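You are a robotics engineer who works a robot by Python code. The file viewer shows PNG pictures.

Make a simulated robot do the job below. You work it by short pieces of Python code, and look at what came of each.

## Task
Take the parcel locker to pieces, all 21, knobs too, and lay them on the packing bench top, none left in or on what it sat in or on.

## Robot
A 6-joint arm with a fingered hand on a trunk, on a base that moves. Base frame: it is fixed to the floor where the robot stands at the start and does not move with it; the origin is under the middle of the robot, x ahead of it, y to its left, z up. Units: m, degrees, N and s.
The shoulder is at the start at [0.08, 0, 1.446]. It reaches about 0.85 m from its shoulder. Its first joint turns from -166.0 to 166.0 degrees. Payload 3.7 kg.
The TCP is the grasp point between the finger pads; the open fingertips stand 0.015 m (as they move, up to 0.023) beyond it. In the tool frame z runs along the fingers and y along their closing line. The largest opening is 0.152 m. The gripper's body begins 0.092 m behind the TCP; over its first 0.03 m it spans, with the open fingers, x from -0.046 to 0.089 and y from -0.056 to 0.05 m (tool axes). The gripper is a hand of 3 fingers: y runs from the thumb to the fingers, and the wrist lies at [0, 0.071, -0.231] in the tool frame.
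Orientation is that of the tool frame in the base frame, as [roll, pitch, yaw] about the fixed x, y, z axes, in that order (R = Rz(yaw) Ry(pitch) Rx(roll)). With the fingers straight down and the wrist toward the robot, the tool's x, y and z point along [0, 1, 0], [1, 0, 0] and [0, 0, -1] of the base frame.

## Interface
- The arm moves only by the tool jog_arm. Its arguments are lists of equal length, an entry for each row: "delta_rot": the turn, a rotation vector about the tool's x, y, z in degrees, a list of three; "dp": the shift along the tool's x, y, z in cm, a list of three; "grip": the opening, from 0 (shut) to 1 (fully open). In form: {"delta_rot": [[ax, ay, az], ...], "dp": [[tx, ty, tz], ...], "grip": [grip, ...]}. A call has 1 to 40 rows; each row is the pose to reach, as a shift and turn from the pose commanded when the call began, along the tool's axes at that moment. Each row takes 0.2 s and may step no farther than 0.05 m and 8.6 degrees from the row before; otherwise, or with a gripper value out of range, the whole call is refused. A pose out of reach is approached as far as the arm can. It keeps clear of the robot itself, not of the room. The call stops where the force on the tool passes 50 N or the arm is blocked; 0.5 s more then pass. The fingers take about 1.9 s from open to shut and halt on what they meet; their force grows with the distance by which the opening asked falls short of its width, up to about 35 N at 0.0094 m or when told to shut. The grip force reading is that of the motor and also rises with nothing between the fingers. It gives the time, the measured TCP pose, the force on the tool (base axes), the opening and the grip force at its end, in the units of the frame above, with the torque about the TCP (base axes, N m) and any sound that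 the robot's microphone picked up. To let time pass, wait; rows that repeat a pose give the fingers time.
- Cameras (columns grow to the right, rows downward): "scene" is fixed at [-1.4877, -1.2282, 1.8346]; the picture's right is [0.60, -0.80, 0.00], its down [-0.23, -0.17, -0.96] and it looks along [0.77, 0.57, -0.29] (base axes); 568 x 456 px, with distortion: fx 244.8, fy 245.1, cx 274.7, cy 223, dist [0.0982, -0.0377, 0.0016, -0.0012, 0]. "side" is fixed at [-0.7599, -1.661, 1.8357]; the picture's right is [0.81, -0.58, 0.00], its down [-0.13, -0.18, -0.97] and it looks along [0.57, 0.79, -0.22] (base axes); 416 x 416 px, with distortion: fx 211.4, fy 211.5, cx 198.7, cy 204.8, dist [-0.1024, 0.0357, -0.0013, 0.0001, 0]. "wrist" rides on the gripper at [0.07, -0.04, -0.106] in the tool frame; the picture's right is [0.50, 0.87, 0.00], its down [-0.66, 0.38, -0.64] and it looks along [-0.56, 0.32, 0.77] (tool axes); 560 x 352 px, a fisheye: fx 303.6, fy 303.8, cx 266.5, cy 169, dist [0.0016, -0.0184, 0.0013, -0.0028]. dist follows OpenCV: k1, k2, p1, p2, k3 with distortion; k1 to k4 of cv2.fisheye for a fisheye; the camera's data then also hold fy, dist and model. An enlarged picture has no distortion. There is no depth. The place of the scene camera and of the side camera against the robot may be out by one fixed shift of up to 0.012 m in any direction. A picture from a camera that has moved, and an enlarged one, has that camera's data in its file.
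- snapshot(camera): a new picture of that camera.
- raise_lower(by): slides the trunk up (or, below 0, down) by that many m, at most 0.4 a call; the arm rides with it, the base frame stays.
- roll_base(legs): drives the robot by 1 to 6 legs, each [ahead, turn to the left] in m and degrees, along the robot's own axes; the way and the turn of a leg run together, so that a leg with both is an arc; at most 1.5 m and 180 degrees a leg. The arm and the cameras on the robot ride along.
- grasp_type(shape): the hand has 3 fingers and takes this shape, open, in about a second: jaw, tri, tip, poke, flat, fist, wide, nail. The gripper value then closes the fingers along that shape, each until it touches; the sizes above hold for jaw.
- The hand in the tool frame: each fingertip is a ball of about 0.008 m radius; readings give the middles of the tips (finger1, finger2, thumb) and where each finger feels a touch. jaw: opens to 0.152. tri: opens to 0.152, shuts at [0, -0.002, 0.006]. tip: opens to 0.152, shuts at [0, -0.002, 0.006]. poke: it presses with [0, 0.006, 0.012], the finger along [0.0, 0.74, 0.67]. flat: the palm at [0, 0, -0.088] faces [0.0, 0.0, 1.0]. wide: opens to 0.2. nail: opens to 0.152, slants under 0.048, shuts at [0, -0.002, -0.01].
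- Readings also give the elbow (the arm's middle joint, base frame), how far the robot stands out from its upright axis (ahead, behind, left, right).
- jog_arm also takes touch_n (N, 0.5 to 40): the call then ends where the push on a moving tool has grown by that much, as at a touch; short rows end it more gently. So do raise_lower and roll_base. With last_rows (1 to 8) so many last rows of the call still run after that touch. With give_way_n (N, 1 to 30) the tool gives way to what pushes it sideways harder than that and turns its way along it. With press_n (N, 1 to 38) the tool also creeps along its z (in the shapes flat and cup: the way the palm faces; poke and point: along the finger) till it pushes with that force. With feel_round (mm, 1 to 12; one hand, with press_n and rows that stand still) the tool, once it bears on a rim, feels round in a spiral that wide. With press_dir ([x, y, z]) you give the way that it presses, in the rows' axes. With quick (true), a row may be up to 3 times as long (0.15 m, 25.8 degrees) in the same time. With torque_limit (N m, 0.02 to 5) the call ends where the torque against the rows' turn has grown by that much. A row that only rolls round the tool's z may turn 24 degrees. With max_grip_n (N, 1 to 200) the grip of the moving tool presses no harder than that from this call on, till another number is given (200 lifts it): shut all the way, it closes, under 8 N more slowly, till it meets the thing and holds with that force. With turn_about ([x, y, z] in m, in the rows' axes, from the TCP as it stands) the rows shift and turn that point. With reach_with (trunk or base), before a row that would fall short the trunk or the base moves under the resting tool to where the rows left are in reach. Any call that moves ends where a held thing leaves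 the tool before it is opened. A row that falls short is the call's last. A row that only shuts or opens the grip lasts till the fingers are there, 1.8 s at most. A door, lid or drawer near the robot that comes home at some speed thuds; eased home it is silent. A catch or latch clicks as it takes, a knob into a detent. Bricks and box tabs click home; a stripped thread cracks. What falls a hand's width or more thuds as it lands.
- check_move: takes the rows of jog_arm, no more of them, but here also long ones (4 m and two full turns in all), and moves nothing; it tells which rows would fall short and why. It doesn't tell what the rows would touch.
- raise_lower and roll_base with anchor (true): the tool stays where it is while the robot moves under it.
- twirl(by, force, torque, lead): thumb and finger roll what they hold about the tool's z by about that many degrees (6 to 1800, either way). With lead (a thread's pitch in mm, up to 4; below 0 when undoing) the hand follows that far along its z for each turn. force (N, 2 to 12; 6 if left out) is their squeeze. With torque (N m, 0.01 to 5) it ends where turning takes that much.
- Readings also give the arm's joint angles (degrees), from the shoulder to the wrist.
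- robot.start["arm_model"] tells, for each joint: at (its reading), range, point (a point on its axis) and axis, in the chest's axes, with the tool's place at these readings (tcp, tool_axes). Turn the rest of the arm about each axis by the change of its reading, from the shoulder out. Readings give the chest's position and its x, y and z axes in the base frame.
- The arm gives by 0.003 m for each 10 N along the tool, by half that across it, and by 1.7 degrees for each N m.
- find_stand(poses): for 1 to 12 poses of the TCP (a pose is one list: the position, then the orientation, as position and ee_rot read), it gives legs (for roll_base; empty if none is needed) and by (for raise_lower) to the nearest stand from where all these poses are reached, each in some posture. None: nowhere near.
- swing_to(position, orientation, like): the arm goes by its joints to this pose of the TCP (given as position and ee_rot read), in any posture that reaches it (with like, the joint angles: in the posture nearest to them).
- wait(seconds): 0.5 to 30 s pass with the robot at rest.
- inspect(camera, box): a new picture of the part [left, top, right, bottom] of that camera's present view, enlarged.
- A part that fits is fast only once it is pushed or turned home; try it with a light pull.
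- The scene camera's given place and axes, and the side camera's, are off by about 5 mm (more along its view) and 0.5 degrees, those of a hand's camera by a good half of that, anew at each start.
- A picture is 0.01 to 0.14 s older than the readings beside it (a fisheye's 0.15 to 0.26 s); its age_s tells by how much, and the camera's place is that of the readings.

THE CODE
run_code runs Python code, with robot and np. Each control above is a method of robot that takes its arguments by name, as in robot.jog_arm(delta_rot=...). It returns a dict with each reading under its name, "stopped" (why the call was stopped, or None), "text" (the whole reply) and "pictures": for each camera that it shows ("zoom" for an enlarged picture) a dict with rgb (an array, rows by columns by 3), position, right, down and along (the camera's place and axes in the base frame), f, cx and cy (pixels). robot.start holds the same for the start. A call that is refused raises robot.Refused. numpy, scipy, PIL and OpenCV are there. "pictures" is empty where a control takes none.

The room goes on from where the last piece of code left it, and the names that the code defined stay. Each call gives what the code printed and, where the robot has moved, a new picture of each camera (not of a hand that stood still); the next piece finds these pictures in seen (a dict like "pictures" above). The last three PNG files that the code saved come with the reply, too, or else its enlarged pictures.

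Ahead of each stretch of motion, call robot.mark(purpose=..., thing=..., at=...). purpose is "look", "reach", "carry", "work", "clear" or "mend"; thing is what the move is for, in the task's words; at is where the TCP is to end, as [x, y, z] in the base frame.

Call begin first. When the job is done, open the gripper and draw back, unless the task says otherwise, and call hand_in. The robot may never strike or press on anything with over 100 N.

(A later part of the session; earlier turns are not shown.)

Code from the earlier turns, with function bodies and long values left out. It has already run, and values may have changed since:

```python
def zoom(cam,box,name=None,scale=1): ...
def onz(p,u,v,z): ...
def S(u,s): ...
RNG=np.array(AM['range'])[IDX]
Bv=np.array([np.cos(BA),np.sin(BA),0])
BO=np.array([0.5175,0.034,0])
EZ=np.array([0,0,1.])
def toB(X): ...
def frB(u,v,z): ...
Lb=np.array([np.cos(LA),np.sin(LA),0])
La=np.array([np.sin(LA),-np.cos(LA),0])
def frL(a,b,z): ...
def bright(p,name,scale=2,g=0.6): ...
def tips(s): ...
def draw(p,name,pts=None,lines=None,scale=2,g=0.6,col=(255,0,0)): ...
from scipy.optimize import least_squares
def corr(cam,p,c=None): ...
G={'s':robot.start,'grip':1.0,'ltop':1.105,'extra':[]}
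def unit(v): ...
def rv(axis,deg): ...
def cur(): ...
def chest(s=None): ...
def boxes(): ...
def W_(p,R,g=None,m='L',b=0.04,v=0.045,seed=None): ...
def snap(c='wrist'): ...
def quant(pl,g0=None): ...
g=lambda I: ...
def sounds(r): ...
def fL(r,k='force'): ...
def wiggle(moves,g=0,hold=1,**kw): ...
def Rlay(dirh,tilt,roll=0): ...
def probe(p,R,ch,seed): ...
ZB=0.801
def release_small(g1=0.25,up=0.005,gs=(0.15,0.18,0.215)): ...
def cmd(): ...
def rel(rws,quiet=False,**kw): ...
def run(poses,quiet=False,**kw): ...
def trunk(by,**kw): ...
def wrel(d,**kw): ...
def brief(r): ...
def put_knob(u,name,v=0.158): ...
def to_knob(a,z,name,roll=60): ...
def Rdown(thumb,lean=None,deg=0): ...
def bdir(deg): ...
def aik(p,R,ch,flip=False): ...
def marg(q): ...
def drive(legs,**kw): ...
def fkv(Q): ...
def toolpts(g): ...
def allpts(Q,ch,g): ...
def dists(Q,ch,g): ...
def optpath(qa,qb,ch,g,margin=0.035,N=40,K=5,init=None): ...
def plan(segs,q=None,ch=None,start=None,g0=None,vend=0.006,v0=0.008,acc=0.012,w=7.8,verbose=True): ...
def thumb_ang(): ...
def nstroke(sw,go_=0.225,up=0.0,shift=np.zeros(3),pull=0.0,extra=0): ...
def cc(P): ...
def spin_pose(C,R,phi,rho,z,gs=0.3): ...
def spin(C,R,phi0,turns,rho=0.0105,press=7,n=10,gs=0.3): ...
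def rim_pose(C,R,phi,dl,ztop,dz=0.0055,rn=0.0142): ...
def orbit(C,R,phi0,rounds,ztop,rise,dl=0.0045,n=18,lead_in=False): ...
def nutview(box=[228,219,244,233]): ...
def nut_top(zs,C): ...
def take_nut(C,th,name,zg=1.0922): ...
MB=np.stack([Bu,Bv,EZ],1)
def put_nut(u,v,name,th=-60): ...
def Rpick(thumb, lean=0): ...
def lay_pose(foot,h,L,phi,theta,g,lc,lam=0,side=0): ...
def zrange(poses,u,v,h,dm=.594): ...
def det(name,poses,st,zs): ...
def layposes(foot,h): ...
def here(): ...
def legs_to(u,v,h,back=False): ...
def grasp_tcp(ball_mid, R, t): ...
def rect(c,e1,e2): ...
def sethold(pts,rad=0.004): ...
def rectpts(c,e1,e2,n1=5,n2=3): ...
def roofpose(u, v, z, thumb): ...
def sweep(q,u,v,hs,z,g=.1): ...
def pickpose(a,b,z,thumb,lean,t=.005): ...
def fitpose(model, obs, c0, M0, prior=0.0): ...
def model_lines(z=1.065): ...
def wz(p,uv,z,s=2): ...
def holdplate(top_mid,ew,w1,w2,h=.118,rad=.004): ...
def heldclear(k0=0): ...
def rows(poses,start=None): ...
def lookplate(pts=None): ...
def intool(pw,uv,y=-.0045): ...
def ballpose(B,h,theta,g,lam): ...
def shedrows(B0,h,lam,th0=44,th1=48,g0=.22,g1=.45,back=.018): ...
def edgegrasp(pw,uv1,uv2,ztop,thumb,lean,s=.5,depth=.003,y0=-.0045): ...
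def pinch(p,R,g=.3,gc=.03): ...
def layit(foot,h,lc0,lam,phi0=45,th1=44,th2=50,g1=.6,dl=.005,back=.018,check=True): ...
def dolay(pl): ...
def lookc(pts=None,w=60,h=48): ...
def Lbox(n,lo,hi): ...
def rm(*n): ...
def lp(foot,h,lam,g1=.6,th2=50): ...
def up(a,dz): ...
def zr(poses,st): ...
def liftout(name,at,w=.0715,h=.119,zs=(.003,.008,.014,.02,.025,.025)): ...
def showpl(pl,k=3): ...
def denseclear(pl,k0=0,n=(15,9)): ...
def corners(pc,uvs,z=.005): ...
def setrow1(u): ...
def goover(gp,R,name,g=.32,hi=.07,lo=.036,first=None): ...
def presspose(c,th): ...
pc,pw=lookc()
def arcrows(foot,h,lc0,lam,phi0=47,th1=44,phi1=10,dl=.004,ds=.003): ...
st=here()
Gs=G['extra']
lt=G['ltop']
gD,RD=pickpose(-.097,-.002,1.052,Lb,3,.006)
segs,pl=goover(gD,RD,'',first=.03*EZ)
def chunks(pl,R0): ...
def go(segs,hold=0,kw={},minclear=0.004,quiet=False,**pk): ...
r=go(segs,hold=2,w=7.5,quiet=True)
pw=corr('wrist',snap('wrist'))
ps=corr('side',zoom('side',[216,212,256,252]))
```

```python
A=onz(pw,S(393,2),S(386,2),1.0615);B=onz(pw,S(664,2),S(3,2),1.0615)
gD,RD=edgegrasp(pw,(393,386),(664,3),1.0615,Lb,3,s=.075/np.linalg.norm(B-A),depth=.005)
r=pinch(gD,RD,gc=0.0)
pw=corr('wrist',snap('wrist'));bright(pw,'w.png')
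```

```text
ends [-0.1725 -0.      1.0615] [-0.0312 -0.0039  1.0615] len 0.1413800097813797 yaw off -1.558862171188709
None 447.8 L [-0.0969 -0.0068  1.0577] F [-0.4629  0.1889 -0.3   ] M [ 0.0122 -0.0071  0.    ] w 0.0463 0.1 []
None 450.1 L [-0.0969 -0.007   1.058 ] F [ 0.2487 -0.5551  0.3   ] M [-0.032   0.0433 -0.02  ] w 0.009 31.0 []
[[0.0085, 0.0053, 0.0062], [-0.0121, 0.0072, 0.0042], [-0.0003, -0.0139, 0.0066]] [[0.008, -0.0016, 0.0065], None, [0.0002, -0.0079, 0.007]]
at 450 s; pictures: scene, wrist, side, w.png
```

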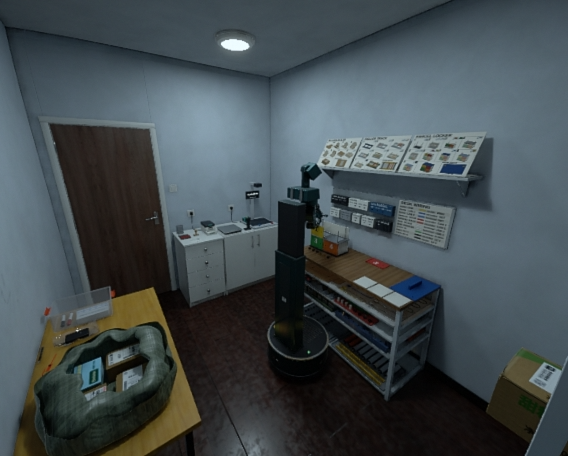

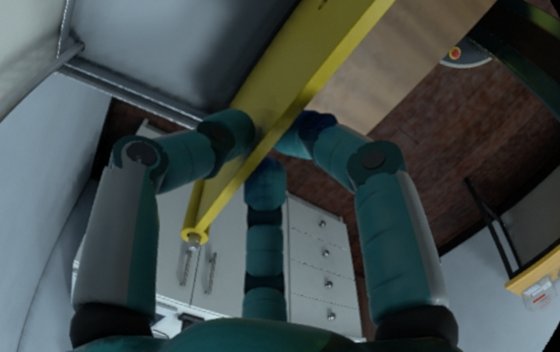

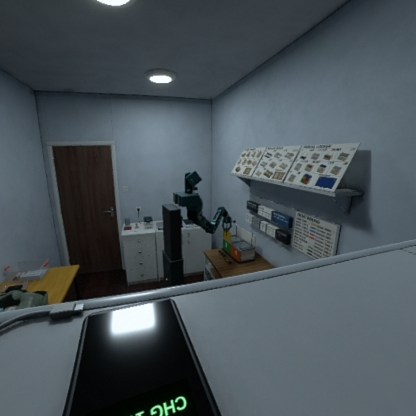

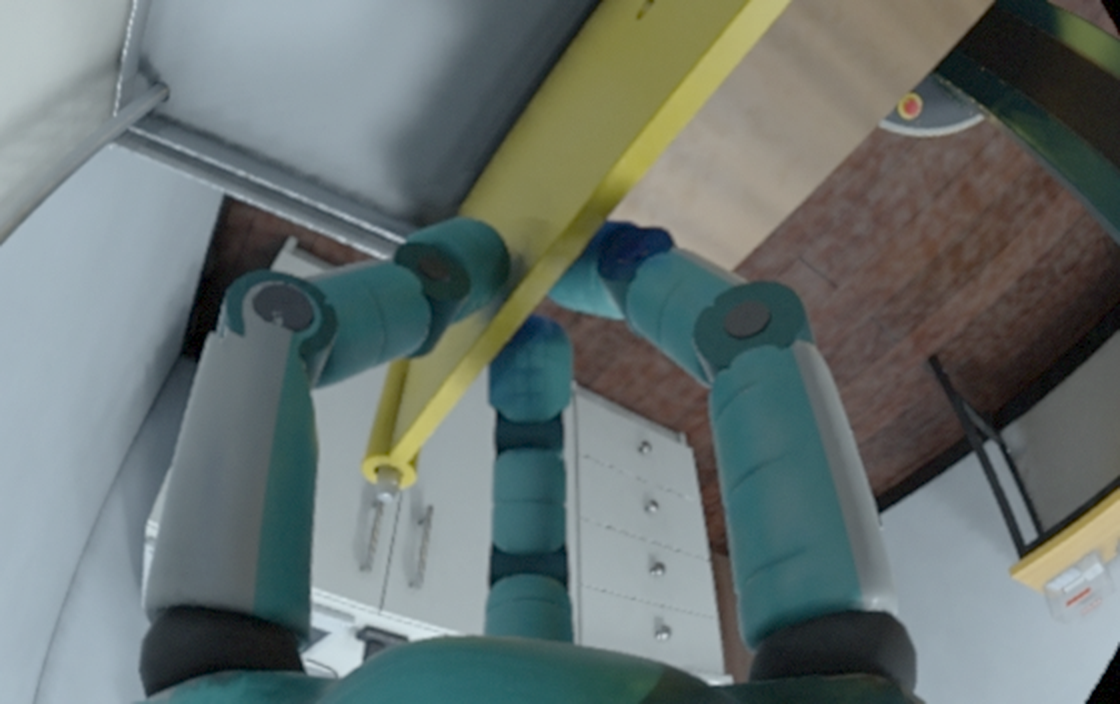

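```python
foot=frB(.498,.512,ZB);lam=3;lc0=.1065
pT,RT=lay_pose(foot,Bv,.116,47,47,.079,lc0,lam)
robot.mark(purpose='carry',thing='door 1 (yellow) of the parcel locker',at=[float(x) for x in pT])
A,B,m=G['edge'];holdplate(m,unit(B-A),.083,.093,.116,.004);rm('door1')
r=wrel([z*EZ for z in (0,.003,.01,.025,.045,.065,.085,.105,.125,.138,.138)],quiet=True,touch_n=6);brief(r);print(r['fingertips'],r.get('touch'))
pw=corr('wrist',snap('wrist'));bright(pw,'w.png')
ps=corr('side',zoom('side',[214,204,256,246]));P_,R_=cur();draw(ps,'a.png',pts=P_+G['held'][0]@R_.T)
```

```text
None 456.6 L [-0.0987 -0.0075  1.1962] F [-0.6473 -0.6863 -0.7   ] M [-0.0021 -0.0316  0.04  ] w 0.0096 35.5 []
[[0.005, 0.0034, 0.0048], [-0.0051, 0.0031, 0.0012], [0.0001, -0.0131, 0.0047]] [[0.0033, 0.0002, 0.0051], None, [-0.0008, -0.008, 0.0053]]
at 457 s; pictures: scene, wrist, side, w.png, a.png
```

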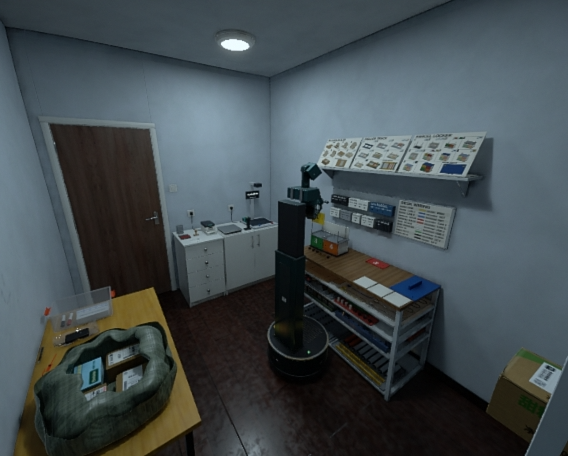

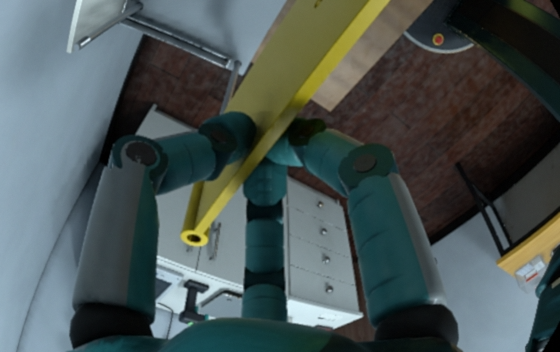

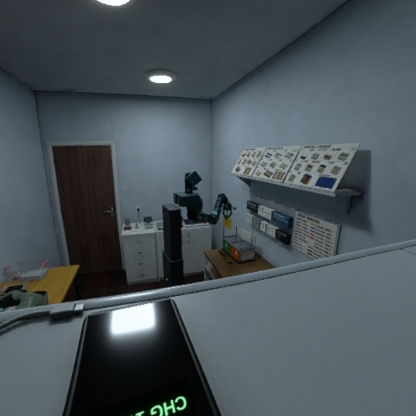

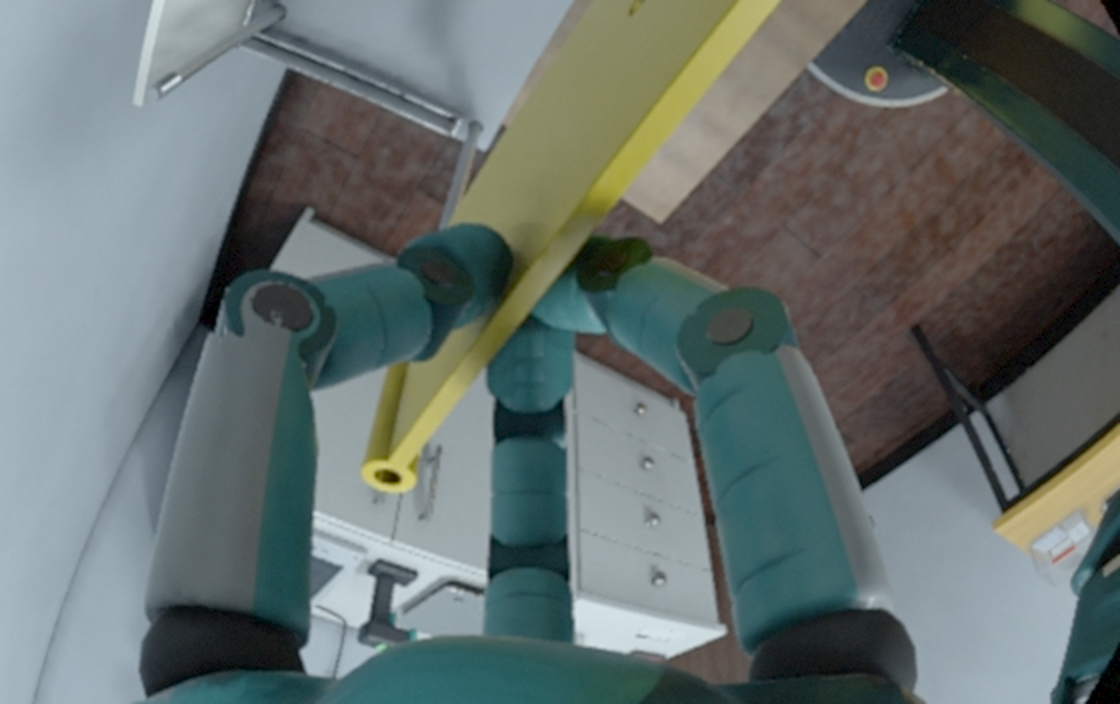

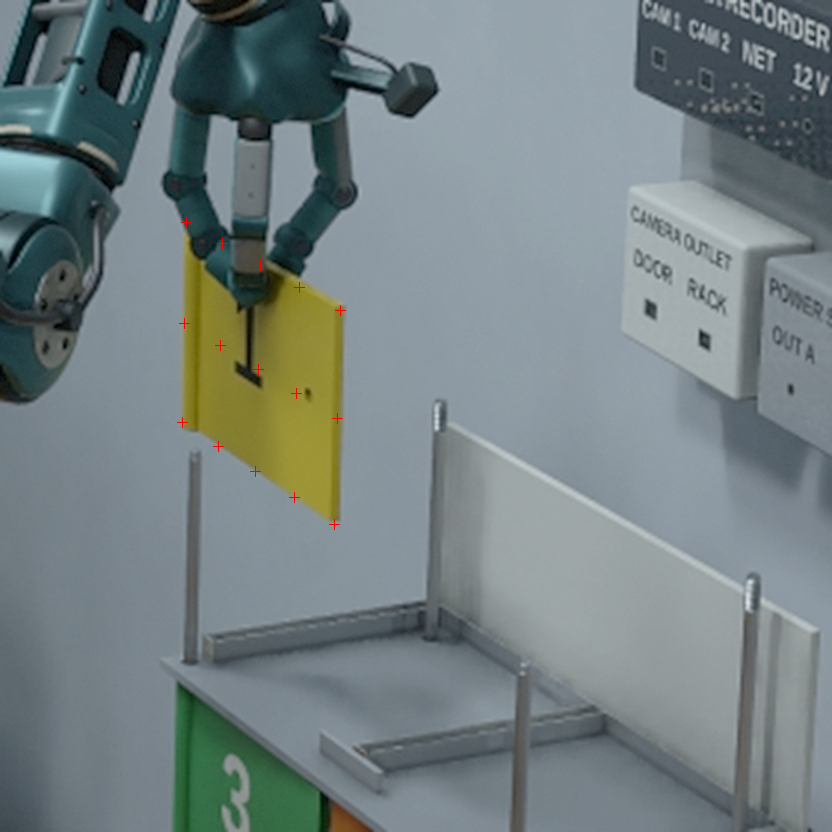

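```python
def optpath(qa,qb,ch,g,margin=0.035,N=40,K=5,init=None):
    t=np.linspace(0,1,N);B=np.sin(np.pi*np.outer(t,np.arange(1,K+1)));base=qa+np.outer(t,qb-qa)
    D0=dists(np.array([qa,qb]),ch,g)[0]
    need=np.minimum(margin,np.minimum(D0[0][None]+0.25*t[:,None,None],D0[1][None]+0.25*(1-t)[:,None,None]))
    lm=np.minimum(np.array([5,5,22,5,5,5]),np.minimum(marg(qa)[None]+30*t[:,None],marg(qb)[None]+30*(1-t)[:,None]))
    wu=G.get('upright',0)*np.clip(1.15-t*1.3,0,1) if G['held'] is not None else 0*t
    dn=G['plate']['dn'] if G['held'] is not None and 'plate' in G else EZ
    def res(c):
        Q=base+B@c.reshape(K,6);D,x,R=dists(Q,ch,g)
        col=np.clip(need-D,0,None).max(2)
        lim=np.clip(lm-np.minimum(Q-RNG[:,0],RNG[:,1]-Q),0,None)
        return np.r_[(np.radians(np.diff(Q,axis=0))*[.4,.4,.3,.15,.15,.1]).ravel(),np.diff(x,axis=0).ravel()*1.3,np.diff(R,axis=0).ravel()*.12,(np.diff(x,2,axis=0)*6).ravel(),col.ravel()*4,lim.ravel()*.03,((R@dn)[:,:2]*wu[:,None]).ravel()]
    best=None
    for c0 in ([np.zeros(K*6)] if init is None else [init])+[np.r_[[0,a,b,0,0,0],np.zeros(6*K-6)] for a,b in ((20,10),(-20,35))]:
        s=least_squares(res,c0,x_scale=10,max_nfev=40)
        Q=base+B@s.x.reshape(K,6);viol=(need-dists(Q,ch,g)[0]).max()
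        if best is None or s.cost<best[0]: best=(s.cost,s.x,viol)
        if viol<0.006: break
    tt=np.linspace(0,1,120);return qa+np.outer(tt,qb-qa)+np.sin(np.pi*np.outer(tt,np.arange(1,K+1)))@best[1].reshape(K,6)
def showpl(pl,k=3):
    for i,(x,q) in list(enumerate(zip(pl,G['QR'])))[::k]:
        ex='' if G['held'] is None else 'tilt %.0f'%np.degrees(np.arccos(np.clip(-(x[1]@G['plate']['dn'])[2],-1,1)))
        print(i,toB(x[0]).round(3),'z',(x[1][:,2]@MB).round(2),'thumb',(-x[1][:,1]@MB).round(2),q.round(),ex)
p,R=cmd()
for wu in (0,.05):
    G['upright']=wu
    sg=W_(pT+.075*EZ-.005*Bv,RT,m='O',v=.036);sg['mg']=.045
    segs=[W_(p+.02*La+.018*EZ,R,b=.015),sg]
    pl=plan(segs,start=cmd(),w=7.5);showpl(pl,3);print(denseclear(pl,4))
```

```text
{'n': 46, 'err': 0.0, 'margin': array([127.,  62.,  43.,  98.,   5.,  17.]), 'clear': (0.047, 'cam/locker', 45), 'free': (0.023, 'held/wall', 45), 'minq5': 94, 'qend': array([ 10.,  51.,  45.,  -2., -94.,   1.])}
0 [0.125 0.219 1.204] z [-0.05 -0.   -1.  ] thumb [-0.06  1.   -0.  ] [ -33.   62.   82.  -23. -108. -155.] tilt 0
3 [0.163 0.246 1.203] z [-0.26 -0.05 -0.96] thumb [ 0.07  0.99 -0.07] [ -23.   60.   88.  -12. -110. -146.] tilt 13
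6 [0.198 0.269 1.193] z [-0.49 -0.07 -0.87] thumb [ 0.21  0.96 -0.2 ] [ -13.   56.   91.    1. -109. -132.] tilt 27
9 [0.231 0.282 1.182] z [-0.68 -0.07 -0.73] thumb [ 0.31  0.87 -0.38] [  -4.   52.   92.   12. -108. -119.] tilt 41
12 [0.267 0.29  1.175] z [-0.83 -0.04 -0.56] thumb [ 0.36  0.74 -0.57] [   4.   48.   92.   22. -108. -107.] tilt 54
15 [0.306 0.293 1.17 ] z [-0.92  0.03 -0.39] thumb [ 0.34  0.56 -0.76] [  11.   44.   92.   32. -109.  -95.] tilt 65
18 [0.345 0.293 1.165] z [-0.96  0.12 -0.23] thumb [ 0.26  0.35 -0.9 ] [  18.   41.   91.   41. -109.  -83.] tilt 76
21 [0.38  0.293 1.159] z [-0.97  0.25 -0.08] thumb [ 0.12  0.14 -0.98] [  24.   37.   90.   49. -110.  -71.] tilt 85
24 [0.414 0.294 1.151] z [-0.92  0.39  0.03] thumb [-0.06 -0.06 -1.  ] [  29.   34.   88.   57. -110.  -58.] tilt 92
27 [0.449 0.3   1.139] z [-0.84  0.54  0.08] thumb [-0.25 -0.25 -0.94] [  33.   32.   86.   63. -110.  -45.] tilt 96
30 [0.486 0.312 1.119] z [-0.74  0.67  0.04] thumb [-0.42 -0.4  -0.82] [  36.   31.   82.   66. -110.  -32.] tilt 94
33 [0.52  0.339 1.086] z [-0.63  0.76 -0.14] thumb [-0.5  -0.53 -0.68] [  37.   35.   76.   61. -110.  -19.] tilt 84
36 [0.535 0.376 1.045] z [-0.5   0.76 -0.41] thumb [-0.45 -0.63 -0.63] [  33.   42.   67.   47. -109.  -12.] tilt 68
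39 [0.531 0.405 1.005] z [-0.31  0.71 -0.63] thumb [-0.33 -0.7  -0.63] [  25.   47.   58.   28. -105.   -7.] tilt 53
42 [0.514 0.425 0.973] z [-0.08  0.68 -0.73] thumb [-0.15 -0.73 -0.66] [ 16.  50.  50.  10. -99.  -2.] tilt 44
45 [0.498 0.435 0.962] z [ 0.05  0.68 -0.73] thumb [-0.   -0.73 -0.68] [ 10.  51.  45.  -2. -94.   1.] tilt 43
[('wall', 0.027), ('wallbox', 0.045), ('locker', 0.031), ('rodR', 0.045), ('backU', 0.039)]
{'n': 48, 'err': 0.0, 'margin': array([127.,  61.,  43.,  94.,   5.,  16.]), 'clear': (0.047, 'cam/locker', 47), 'free': (0.023, 'held/wall', 47), 'minq5': 94, 'qend': array([ 10.,  51.,  45.,  -2., -94.,   1.])}
0 [0.125 0.219 1.204] z [-0.05 -0.   -1.  ] thumb [-0.06  1.   -0.  ] [ -33.   62.   82.  -23. -108. -155.] tilt 0
3 [0.199 0.267 1.196] z [-0.18 -0.08 -0.98] thumb [ 0.09  0.99 -0.09] [ -20.   62.   83.  -13. -110. -150.] tilt 9
6 [0.25  0.291 1.17 ] z [-0.39 -0.15 -0.91] thumb [ 0.25  0.93 -0.26] [  -9.   59.   81.   -1. -109. -139.] tilt 23
9 [0.287 0.304 1.163] z [-0.59 -0.18 -0.79] thumb [ 0.34  0.83 -0.45] [   1.   58.   78.   11. -110. -128.] tilt 36
12 [0.317 0.307 1.162] z [-0.77 -0.19 -0.61] thumb [ 0.35  0.68 -0.64] [   8.   56.   74.   23. -110. -117.] tilt 51
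15 [0.343 0.306 1.16 ] z [-0.9  -0.15 -0.41] thumb [ 0.28  0.51 -0.81] [  15.   53.   71.   34. -110. -107.] tilt 65
18 [0.367 0.302 1.156] z [-0.98 -0.07 -0.2 ] thumb [ 0.16  0.32 -0.93] [  21.   50.   68.   45. -110.  -97.] tilt 78
21 [0.391 0.3   1.151] z [-1.    0.05  0.  ] thumb [ 0.    0.12 -0.99] [  25.   46.   66.   54. -110.  -86.] tilt 90
24 [0.418 0.301 1.143] z [-0.97  0.2   0.15] thumb [-0.17 -0.08 -0.98] [  29.   42.   64.   62. -110.  -75.] tilt 99
27 [0.449 0.307 1.132] z [-0.9   0.38  0.23] thumb [-0.34 -0.26 -0.9 ] [  33.   39.   63.   68. -110.  -62.] tilt 104
30 [0.48  0.321 1.115] z [-0.82  0.55  0.18] thumb [-0.46 -0.43 -0.78] [  36.   38.   61.   70. -110.  -47.] tilt 102
33 [0.505 0.346 1.091] z [-0.74  0.67 -0.02] thumb [-0.5  -0.56 -0.66] [  36.   40.   60.   66. -110.  -32.] tilt 91
36 [0.521 0.375 1.059] z [-0.62  0.73 -0.29] thumb [-0.48 -0.65 -0.6 ] [  34.   44.   57.   54. -109.  -19.] tilt 75
39 [0.526 0.401 1.022] z [-0.45  0.72 -0.54] thumb [-0.41 -0.7  -0.59] [  29.   48.   54.   39. -106.  -10.] tilt 60
42 [0.52  0.419 0.987] z [-0.22  0.68 -0.69] thumb [-0.28 -0.73 -0.63] [  21.   50.   51.   21. -101.   -5.] tilt 48
45 [0.505 0.431 0.965] z [-0.01  0.67 -0.74] thumb [-0.08 -0.74 -0.67] [ 13.  51.  47.   4. -96.  -1.] tilt 43
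[('wall', 0.027), ('wallbox', 0.039), ('locker', 0.031), ('rodFR', 0.04), ('rodR', 0.043), ('backU', 0.037)]
at 457 s; pictures: none, as the robot has not moved
```

```python
G['upright']=0
def vert(u,v,z,th,lean=3): return frB(u,v,z),Rpick(bdir(th),lean)
w1=vert(.45,.325,1.205,-25);w2=vert(.56,.325,1.07,-85);w3=vert(.565,.30,.985,-160)
det('w',[w1,w2,w3],here(),[chest()[0][2]])
w3b=(frB(.545,.32,.985),Rlay(bdir(18),78)@rv([0,1,0],-3))
segs=[W_(p+.02*La+.018*EZ,R,b=.015),W_(*w1,m='J',v=.036,b=.1),W_(*w2,m='J',v=.036,b=.1),W_(*w3b,m='J',v=.036,b=.1),W_(pT+.075*EZ-.005*Bv,RT,m='J',v=.03)]
pl=plan(segs,start=cmd(),w=7.5);showpl(pl,2);print(denseclear(pl,4))
G['upright']=.3
sg=W_(pT+.075*EZ-.005*Bv,RT,m='O',v=.036);sg['mg']=.045
segs2=[W_(p+.02*La+.018*EZ,R,b=.015),sg]
pl=plan(segs2,start=cmd(),w=7.5);showpl(pl,3);print(denseclear(pl,4))
```

```text
w 1.3686 d0.485 [  88.  -18. -111. -161.] c0.118 | d0.535 [  71.  -42. -109. -115.] c0.116 | d0.608
{'n': 40, 'err': 0.0879, 'margin': array([131.,  61.,  43., 125.,   1.,  12.]), 'clear': (0.047, 'cam/locker', 39), 'free': (0.021, 'held/rodR', 10), 'minq5': 94, 'qend': array([ 10.,  51.,  45.,  -2., -94.,   1.])}
0 [0.125 0.219 1.204] z [-0.05 -0.   -1.  ] thumb [-0.06  1.   -0.  ] [ -33.   62.   82.  -23. -108. -155.] tilt 0
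2 [0.175 0.246 1.211] z [-0.05  0.   -1.  ] thumb [ 0.01  1.   -0.  ] [ -27.   62.   84.  -22. -110. -157.] tilt 0
4 [0.237 0.279 1.21 ] z [-0.05  0.01 -1.  ] thumb [ 0.11  0.99 -0.  ] [ -19.   62.   85.  -21. -110. -158.] tilt 0
6 [0.304 0.303 1.208] z [-0.05  0.01 -1.  ] thumb [ 0.21  0.98 -0.  ] [ -12.   61.   86.  -20. -110. -159.] tilt 0
8 [0.372 0.318 1.206] z [-0.05  0.02 -1.  ] thumb [ 0.32  0.95 -0.  ] [  -5.   61.   87.  -19. -110. -160.] tilt 0
10 [0.438 0.325 1.194] z [-0.06  0.01 -1.  ] thumb [ 0.48  0.88 -0.02] [   2.   60.   86.  -20. -110. -157.] tilt 1
12 [0.47  0.327 1.172] z [-0.08  0.   -1.  ] thumb [ 0.64  0.76 -0.05] [   5.   58.   84.  -24. -110. -150.] tilt 3
14 [0.489 0.329 1.146] z [-0.09  0.   -1.  ] thumb [ 0.78  0.62 -0.07] [   7.   57.   81.  -28. -110. -141.] tilt 4
16 [0.51  0.33  1.119] z [-0.09  0.02 -1.  ] thumb [ 0.89  0.44 -0.07] [   8.   55.   77.  -33. -109. -132.] tilt 4
18 [0.533 0.329 1.093] z [-0.06  0.04 -1.  ] thumb [ 0.97  0.25 -0.05] [   9.   54.   74.  -37. -109. -122.] tilt 3
20 [0.547 0.334 1.07 ] z [-0.06  0.09 -0.99] thumb [ 1.    0.06 -0.05] [  11.   53.   70.  -39. -109. -111.] tilt 4
22 [0.546 0.344 1.053] z [-0.09  0.16 -0.98] thumb [ 0.99 -0.12 -0.11] [  11.   53.   66.  -37. -110.  -98.] tilt 9
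24 [0.54  0.356 1.041] z [-0.12  0.24 -0.96] thumb [ 0.94 -0.29 -0.19] [  12.   53.   63.  -33. -111.  -84.] tilt 14
26 [0.538 0.366 1.03 ] z [-0.13  0.31 -0.94] thumb [ 0.85 -0.45 -0.27] [  12.   54.   60.  -29. -112.  -71.] tilt 18
28 [0.539 0.373 1.019] z [-0.11  0.37 -0.92] thumb [ 0.74 -0.59 -0.33] [  13.   54.   56.  -25. -113.  -58.] tilt 21
30 [0.543 0.376 1.008] z [-0.08  0.41 -0.91] thumb [ 0.59 -0.72 -0.37] [  13.   54.   53.  -21. -114.  -46.] tilt 23
32 [0.543 0.382 0.995] z [-0.03  0.45 -0.89] thumb [ 0.42 -0.8  -0.42] [  14.   54.   50.  -17. -113.  -32.] tilt 26
34 [0.534 0.398 0.983] z [ 0.01  0.53 -0.85] thumb [ 0.28 -0.82 -0.5 ] [  13.   54.   48.  -12. -108.  -20.] tilt 31
36 [0.517 0.418 0.972] z [ 0.03  0.61 -0.79] thumb [ 0.15 -0.79 -0.6 ] [  12.   53.   47.   -7. -101.  -10.] tilt 37
38 [0.501 0.432 0.964] z [ 0.05  0.67 -0.74] thumb [ 0.03 -0.74 -0.67] [ 10.  52.  46.  -3. -95.  -1.] tilt 42
[('wall', 0.028), ('locker', 0.031), ('rodFR', 0.039), ('rodR', 0.023), ('backU', 0.037)]
{'n': 40, 'err': 0.0, 'margin': array([131.,  62.,  43., 141.,   5.,   5.]), 'clear': (0.047, 'cam/locker', 39), 'free': (0.023, 'held/wall', 39), 'minq5': 94, 'qend': array([ 10.,  51.,  45.,  -2., -94.,   1.])}
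0 [0.125 0.219 1.204] z [-0.05 -0.   -1.  ] thumb [-0.06  1.   -0.  ] [ -33.   62.   82.  -23. -108. -155.] tilt 0
3 [0.209 0.263 1.205] z [-0.05 -0.   -1.  ] thumb [-0.03  1.   -0.  ] [ -22.   61.   86.  -18. -110. -161.] tilt 0
6 [0.308 0.301 1.19 ] z [-0.05  0.   -1.  ] thumb [0.09 1.   0.  ] [ -11.   58.   89.  -14. -108. -164.] tilt 0
9 [0.41  0.3   1.159] z [-0.07 -0.02 -1.  ] thumb [ 0.16  0.99 -0.04] [   2.   53.   95.   -8. -110. -167.] tilt 2
12 [0.474 0.303 1.126] z [-0.18  0.03 -0.98] thumb [ 0.43  0.9  -0.05] [  10.   47.   97.   -7. -107. -157.] tilt 8
15 [0.497 0.306 1.102] z [-0.29  0.09 -0.95] thumb [ 0.65  0.75 -0.13] [  14.   45.   96.   -8. -106. -143.] tilt 15
18 [0.509 0.311 1.082] z [-0.39  0.17 -0.91] thumb [ 0.8   0.54 -0.25] [  17.   43.   94.   -9. -106. -127.] tilt 23
21 [0.517 0.318 1.065] z [-0.45  0.26 -0.85] thumb [ 0.88  0.3  -0.38] [  20.   41.   91.   -8. -107. -111.] tilt 30
24 [0.525 0.328 1.048] z [-0.47  0.36 -0.8 ] thumb [ 0.87  0.03 -0.5 ] [  21.   41.   88.   -8. -109.  -95.] tilt 35
27 [0.532 0.341 1.03 ] z [-0.45  0.46 -0.77] thumb [ 0.77 -0.23 -0.59] [  22.   40.   83.   -7. -110.  -78.] tilt 39
30 [0.538 0.357 1.01 ] z [-0.37  0.55 -0.75] thumb [ 0.61 -0.46 -0.64] [  21.   41.   77.   -5. -110.  -59.] tilt 41
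33 [0.538 0.379 0.989] z [-0.24  0.61 -0.75] thumb [ 0.4  -0.64 -0.65] [  19.   43.   69.   -4. -108.  -39.] tilt 41
36 [0.522 0.412 0.971] z [-0.07  0.66 -0.75] thumb [ 0.16 -0.73 -0.66] [  15.   47.   56.   -3. -101.  -16.] tilt 42
39 [0.498 0.435 0.962] z [ 0.05  0.68 -0.73] thumb [-0.   -0.73 -0.68] [ 10.  51.  45.  -2. -94.   1.] tilt 43
[('wall', 0.028), ('locker', 0.031), ('rodFR', 0.044), ('backU', 0.039)]
at 457 s; pictures: none, as the robot has not moved
```

```python
r=go(segs2,quiet=True,w=7.5);brief(r);print(r['fingertips'],r.get('touch'))
assert r['stopped'] is None
r=trunk(-.05);brief(r)
P_,R_=cur();pc,pw=lookc(P_+G['held'][0]@R_.T);print(toB(P_),toB(pT))
ps=corr('side',zoom('side',[236,236,272,272]));draw(ps,'a.png',pts=P_+G['held'][0]@R_.T)
```

```text
None 465.1 L [0.3012 0.177  0.9662] F [ 0.2649  0.1727 -1.    ] M [-0.0362 -0.0198 -0.02  ] w 0.0097 35.1 []
[[0.005, 0.0034, 0.0048], [-0.0051, 0.0031, 0.0012], [0.0001, -0.0131, 0.0047]] [[0.0032, -0.0004, 0.0038], None, [0.0004, -0.008, 0.005]]
{'stopped': None, 'time': 466.4, 'position': [0.7869, -0.5576, 0.9168], 'force': [-0.3, -0.1, -1.7], 'moment': [0.01, -0.01, 0.01], 'width': 0.0097, 'finger_force': 35.2, 'joint angles': [10.0, 51.8, 0.0, 45.0, -2.3, -93.6, 0.4]} L [0.302  0.1762 0.9168] B [0.4969 0.4356 0.9168] chest z 1.32
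   touch : [[0.0021, -0.0003, 0.004], None, [0.0, -0.0072, 0.0052]]
   stops so far : 1
None 466.4 L [0.302  0.1762 0.9168] F [ 0.1727 -0.2649 -1.7   ] M [0.0071 0.0122 0.01  ] w 0.0097 35.2 []
[0.4969 0.4356 0.9168] [0.4977 0.4397 0.8874]
at 466 s; pictures: scene, wrist, side, b.png, w.png, a.png
```

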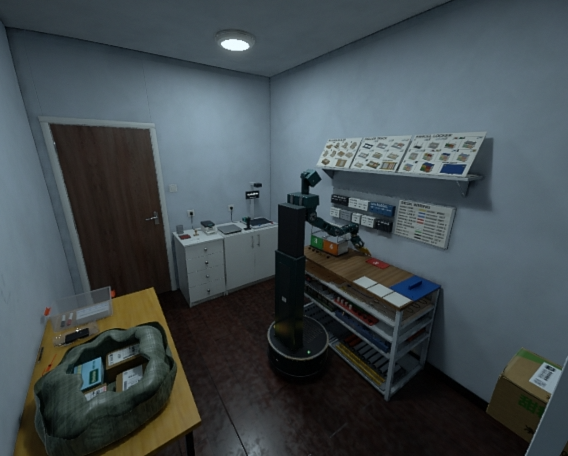

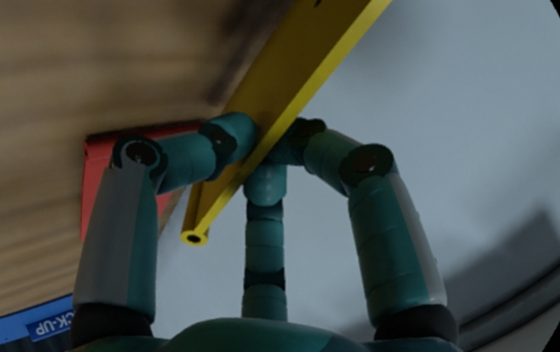

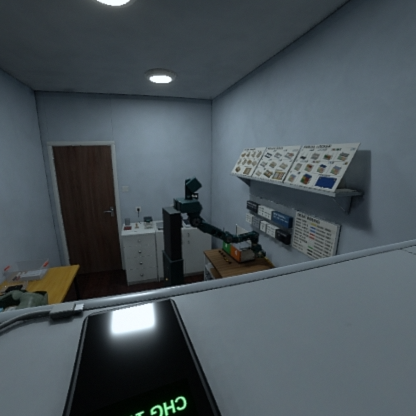

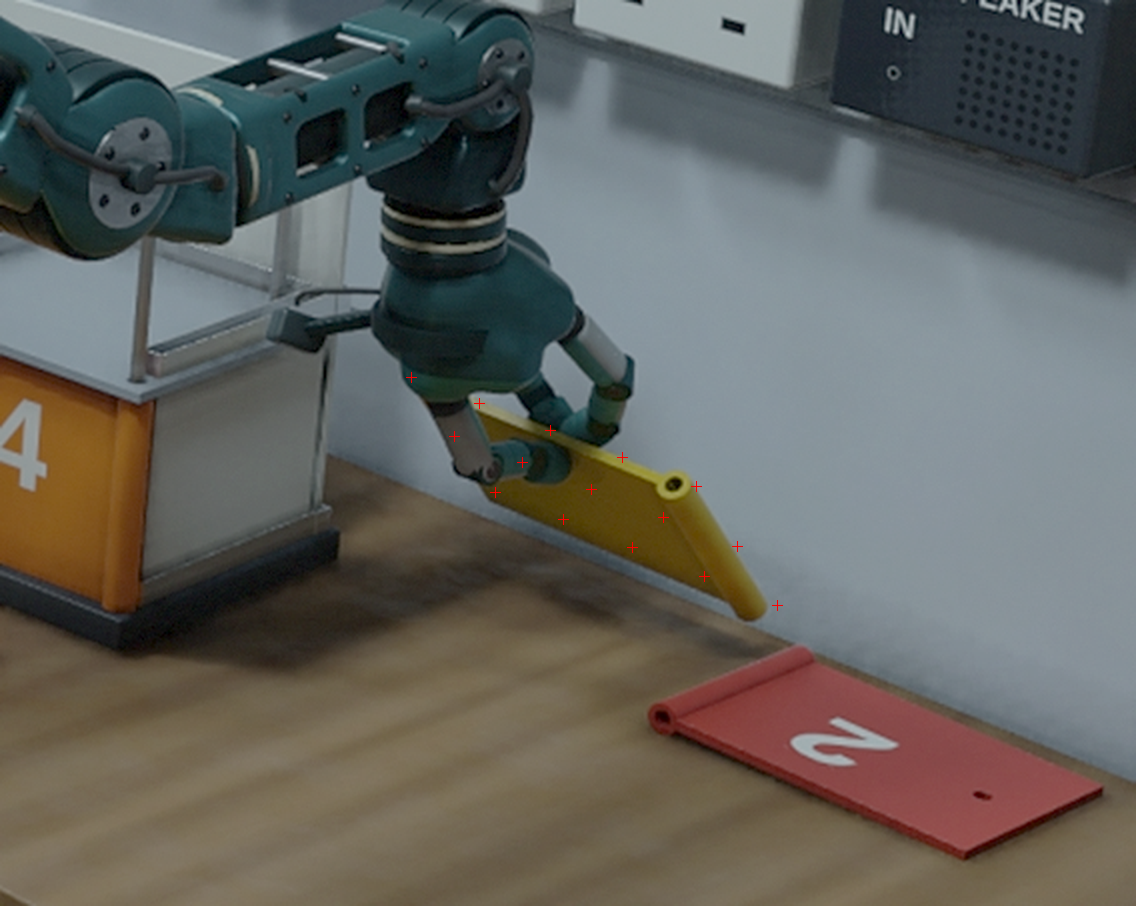

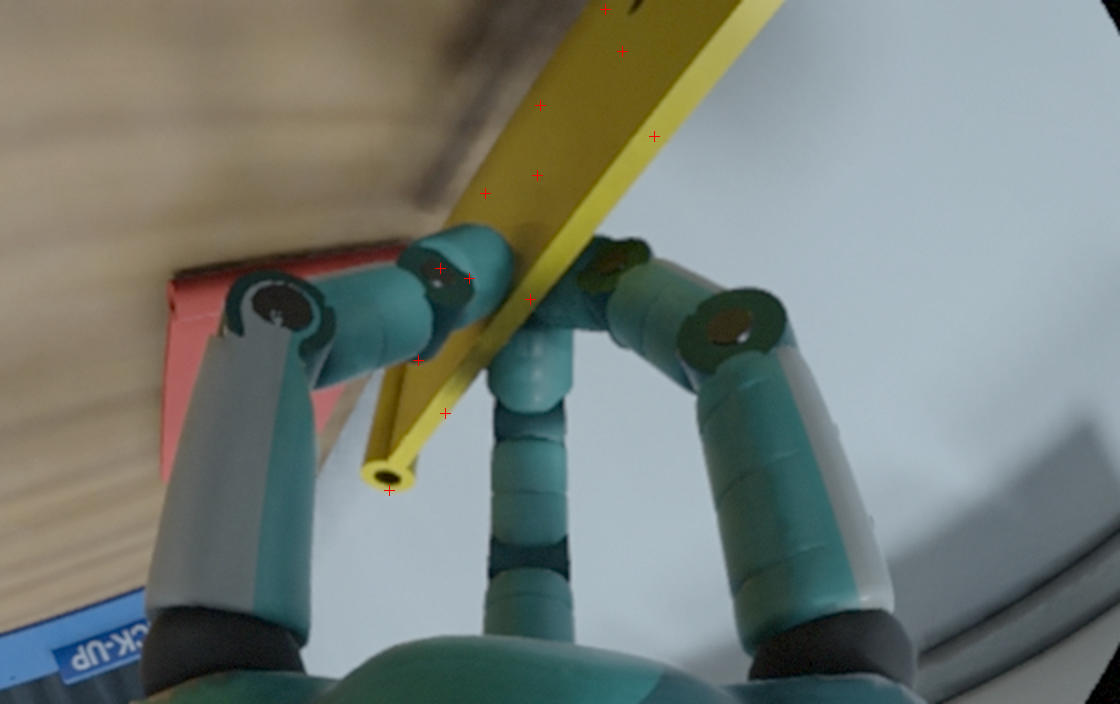

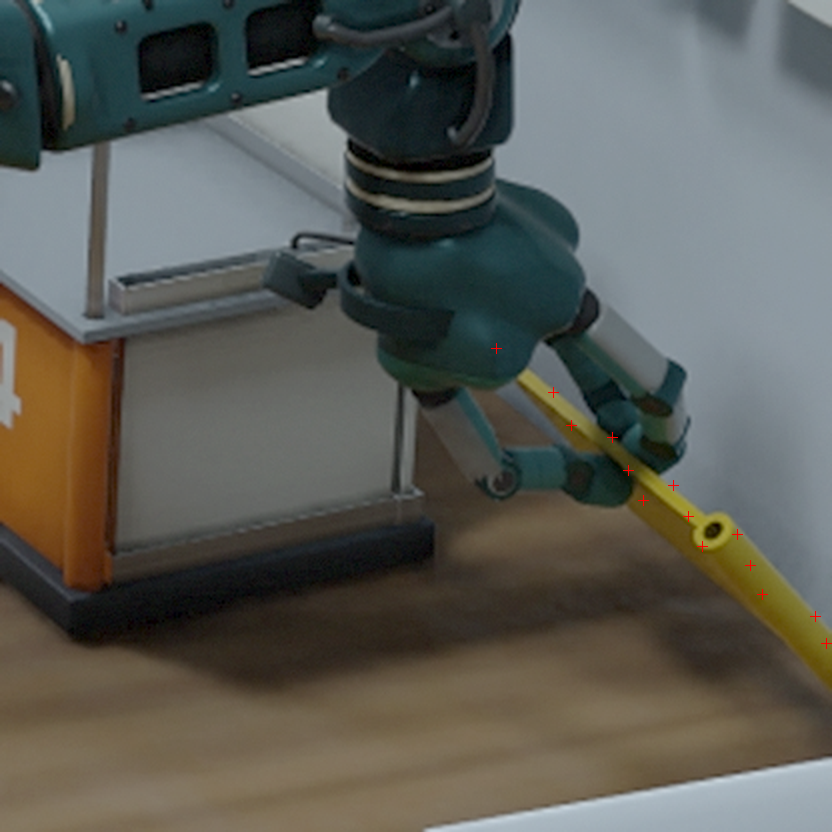

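```python
def layit(foot,h,lc0,lam,phi0=45,th1=44,th2=50,g1=.6,dl=.005,ds=.003,back=.018):
    ar=arcrows(foot,h,lc0,lam,phi0=phi0,th1=th1,phi1=10.3,dl=dl,ds=ds)
    B0=ar[-1][0]+ar[-1][1]@np.array([0,-(0.010+0.076*.22),0.006])
    sh=[]
    for t,s in ((.2,.03),(.45,.12),(.7,.28),(.9,.52),(1,.8),(1,1)):
        g=.22+t*(g1-.22);p,R=ballpose(B0-back*s*unit(h)+.0005*t*EZ,h,th1+t*(th2-th1),g,lam);sh.append((p,R,g))
    p0=cmd()[0];n=int(np.linalg.norm(p0-ar[0][0])/.012)
    return [(p0+(ar[0][0]-p0)*t,ar[0][1],G['grip']) for t in np.linspace(0,1,n+2)[1:-1]]+ar+sh
pl=layit(frB(.500,.517,ZB),Bv,.108,3,phi0=47,th1=43,th2=47,g1=.55,dl=.004,ds=.002)
print([round(aik(x[0],x[1],chest())[1],3) for x in pl])
Q=np.array([aik(x[0],x[1],chest())[0] for x in pl]);Hs=G['held'];G['held']=None;D=dists(Q,chest(),.55)[0];G['held']=Hs
print([(b[0],round(float(D[:,:,k].min()),3)) for k,b in enumerate(boxes()) if D[:,:,k].min()<.04])
r=dolay(pl);pc,pw=lookc()
```

```text
[np.float64(0.589), np.float64(0.595), np.float64(0.601), np.float64(0.598), np.float64(0.597), np.float64(0.596), np.float64(0.591), np.float64(0.588), np.float64(0.586), np.float64(0.586), np.float64(0.586), np.float64(0.587), np.float64(0.59), np.float64(0.593), np.float64(0.596), np.float64(0.596), np.float64(0.594), np.float64(0.591)]
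[('bench', -0.015), ('locker', 0.014)]
None 470.5 L [0.3011 0.1598 0.8509] F [ 0.2026 -0.7739 -0.2   ] M [ 0.0097  0.0025 -0.02  ] w 0.0828 0.0 []
None [0.4979 0.3876 0.8121]
at 471 s; pictures: scene, wrist, side, b.png, w.png
```

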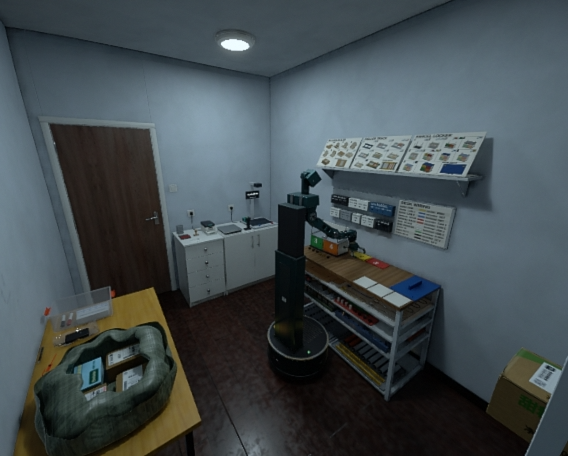

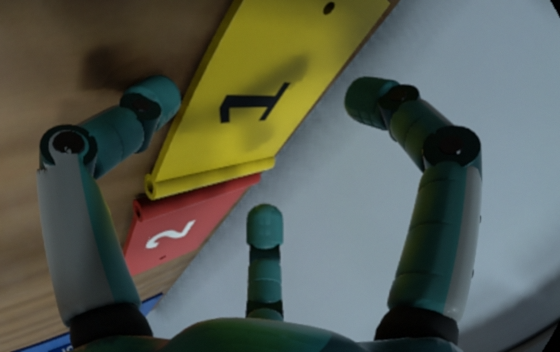

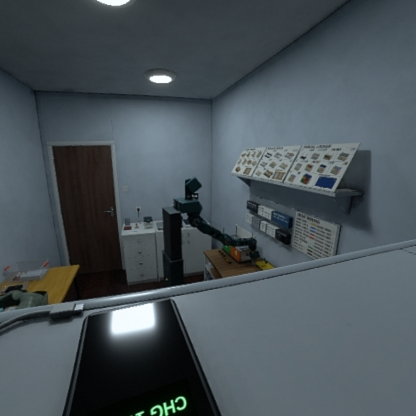

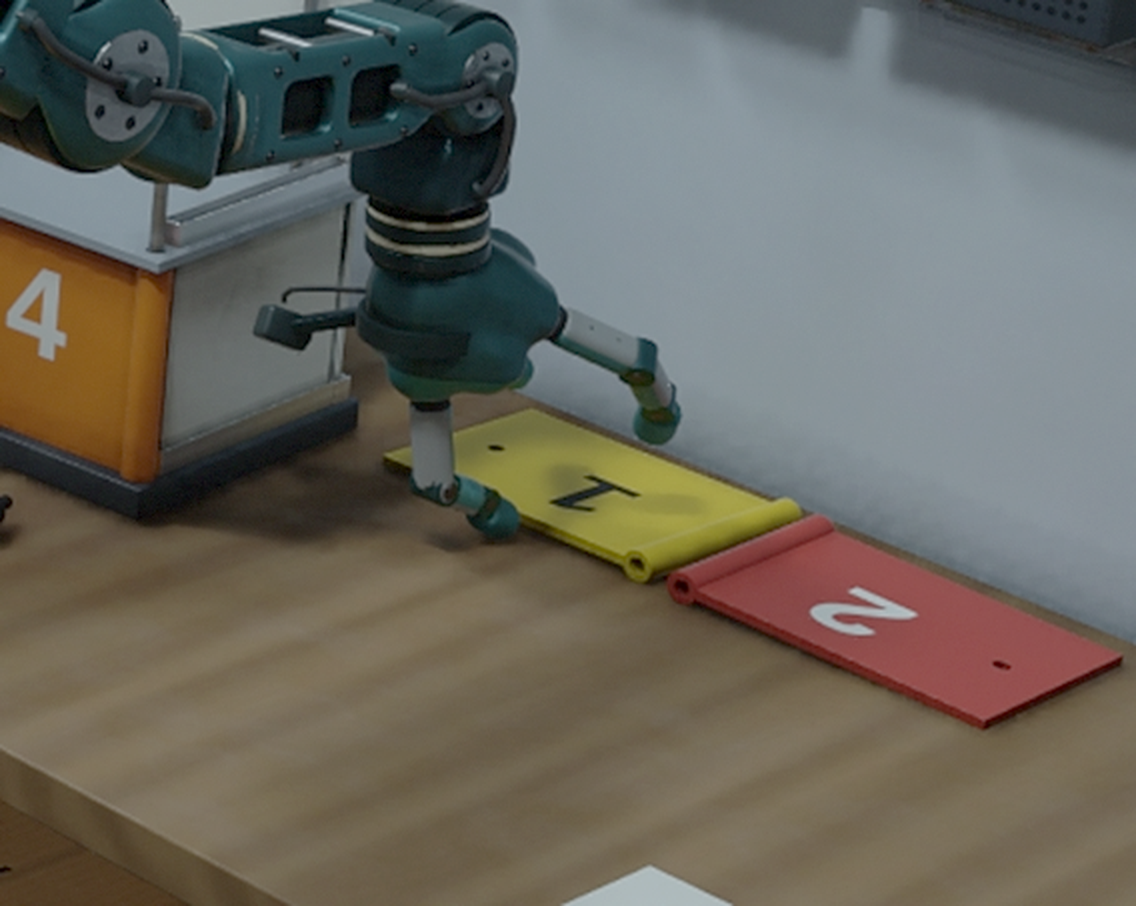

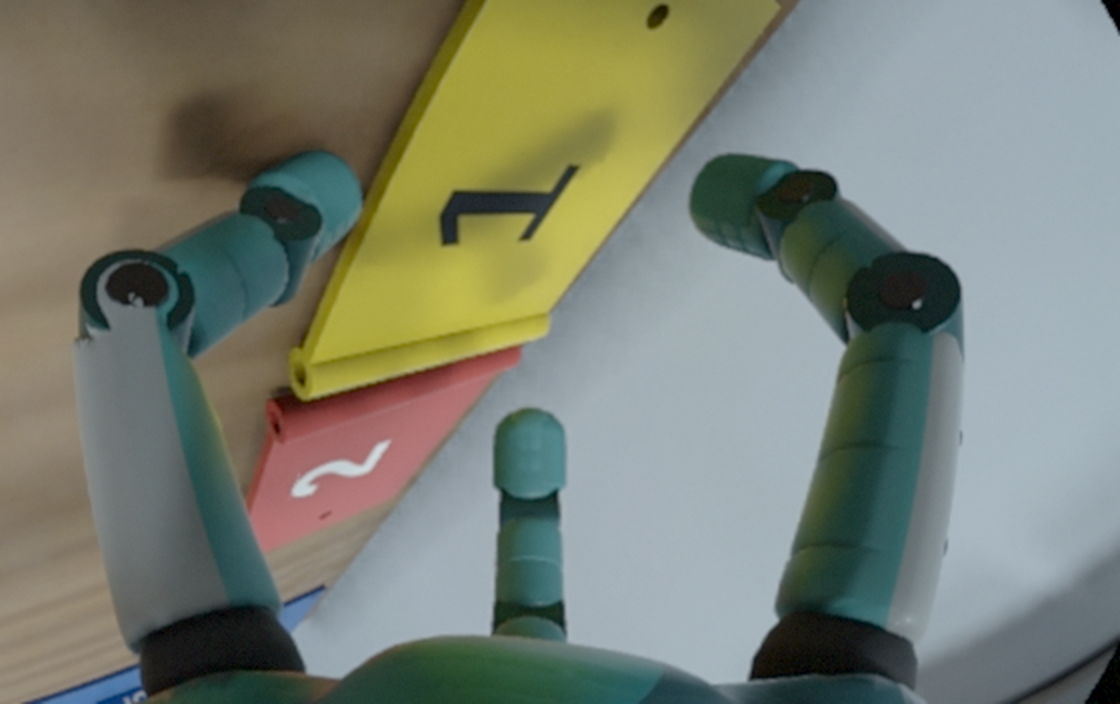

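```python
corners(pc,[(384,456),(529,408)],.006);corners(pc,[(637,567),(682,589)],.008);corners(pc,[(792,508)],.012)
G['extra']+=[('doorB_L',BO,MB,[.405,.395,ZB],[.585,.52,ZB+.016])]
def RlayF(h,theta,lam): return Rlay(h,theta)@rv(EZ,180)@rv([0,1,0],-lam)
def layF(foot,h,phi,theta,lc,lam,y0=-.0045):
    h=unit(h);f=np.radians(phi);R=RlayF(h,theta,lam);c=foot+lc*(-np.cos(f)*h+np.sin(f)*EZ)+.0025*(np.sin(f)*h+np.cos(f)*EZ)
    return c-R@np.array([0,y0,.005]),R
st=here()
for lam in (20,25):
    a=pickpose(0,.164,1.053,Lb,lam);det('pick',up(a,.145),st,[1.32])
    det('row3 F',[layF(frB(.59,.385,ZB),Bv,45,45,.11,lam),layF(frB(.59,.385,ZB),Bv,12,50,.115,lam)],st,[1.2,1.32])
    det('FL F',[layF(frB(.2,.128,ZB),Bv,45,45,.11,lam),layF(frB(.2,.128,ZB),Bv,12,50,.115,lam)],st,[1.2,1.32])
for lam in (0,10):
    det('row2R F',[layF(frB(.68,.27,ZB),Bv,45,45,.11,lam),layF(frB(.68,.27,ZB),Bv,12,50,.115,lam)],st,[1.2,1.32])
    det('row2L F',[layF(frB(.5,.27,ZB),Bv,45,45,.11,lam),layF(frB(.5,.27,ZB),Bv,12,50,.115,lam)],st,[1.2,1.32])
```

```text
[0.4131 0.3972] [0.4145 0.5119] 
[0.5762 0.3924] [0.6046 0.3901] 
[0.5808 0.5086] 
pick 1.32 d0.586 [  44.    6.  -67. -159.] c0.054 | d0.592 [  39.    6.  -78. -158.] c0.054
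row3 F 1.2 d0.435 [103.  62. -55. 144.] c0.068 | d0.435 [103.  62. -58. 141.] c0.065
row3 F 1.32 d0.505 [ 82.  81. -47. 114.] c0.104 | d0.514 [ 78.  81. -49. 110.] c0.090
FL F 1.2 d0.297 [ 137.  -66.  -65. -118.] c0.057 | d0.319 [ 132.  -70.  -71. -107.] c0.052
FL F 1.32 d0.393 [114. -81. -57. -88.] c0.042 | d0.420 [107. -81. -64. -79.] c0.048
pick 1.32 d0.582 [  47.   11.  -67. -159.] c0.053 | d0.587 [  43.   11.  -79. -156.] c0.053
row3 F 1.2 d0.450 [ 99.  68. -58. 142.] c0.067 | d0.451 [ 98.  68. -61. 139.] c0.062
row3 F 1.32 d0.520 [ 76.  85. -53. 112.] c0.108 | d0.528 [ 73.  84. -55. 109.] c0.084
FL F 1.2 d0.290 [ 138.  -62.  -59. -115.] c0.045 | d0.314 [ 133.  -68.  -64. -103.] c0.042
FL F 1.32 d0.390 [115. -82. -50. -82.] c0.031 | d0.418 [107. -83. -57. -73.] c0.039
row2R F 1.2 d0.352 [124.  56. -61. 139.] c0.083 | d0.360 [122.  58. -63. 132.] c0.075
row2R F 1.32 d0.433 [103.  73. -49. 110.] c0.075 | d0.449 [ 99.  74. -52. 103.] c0.071
row2L F 1.2 d0.286 [139.  11. -44. 171.] c0.043 | d0.296 [137.  14. -40. 168.] c0.000
row2L F 1.32 d0.382 [117.  27. -17. 153.] c0.007 | d0.400 [112.  37. -14. 142.] c-0.015
row2R F 1.2 d0.380 [117.  67. -68. 138.] c0.087 | d0.388 [115.  68. -71. 133.] c0.080
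row2R F 1.32 d0.457 [ 97.  79. -60. 111.] c0.081 | d0.472 [ 92.  78. -64. 106.] c0.077
row2L F 1.2 d0.296 [137.  36. -49. 160.] c0.055 | d0.306 [135.  41. -47. 152.] c0.018
row2L F 1.32 d0.390 [115.  62. -30. 126.] c0.022 | d0.408 [110.  69. -31. 117.] c0.004
at 471 s; pictures: none, as the robot has not moved
```

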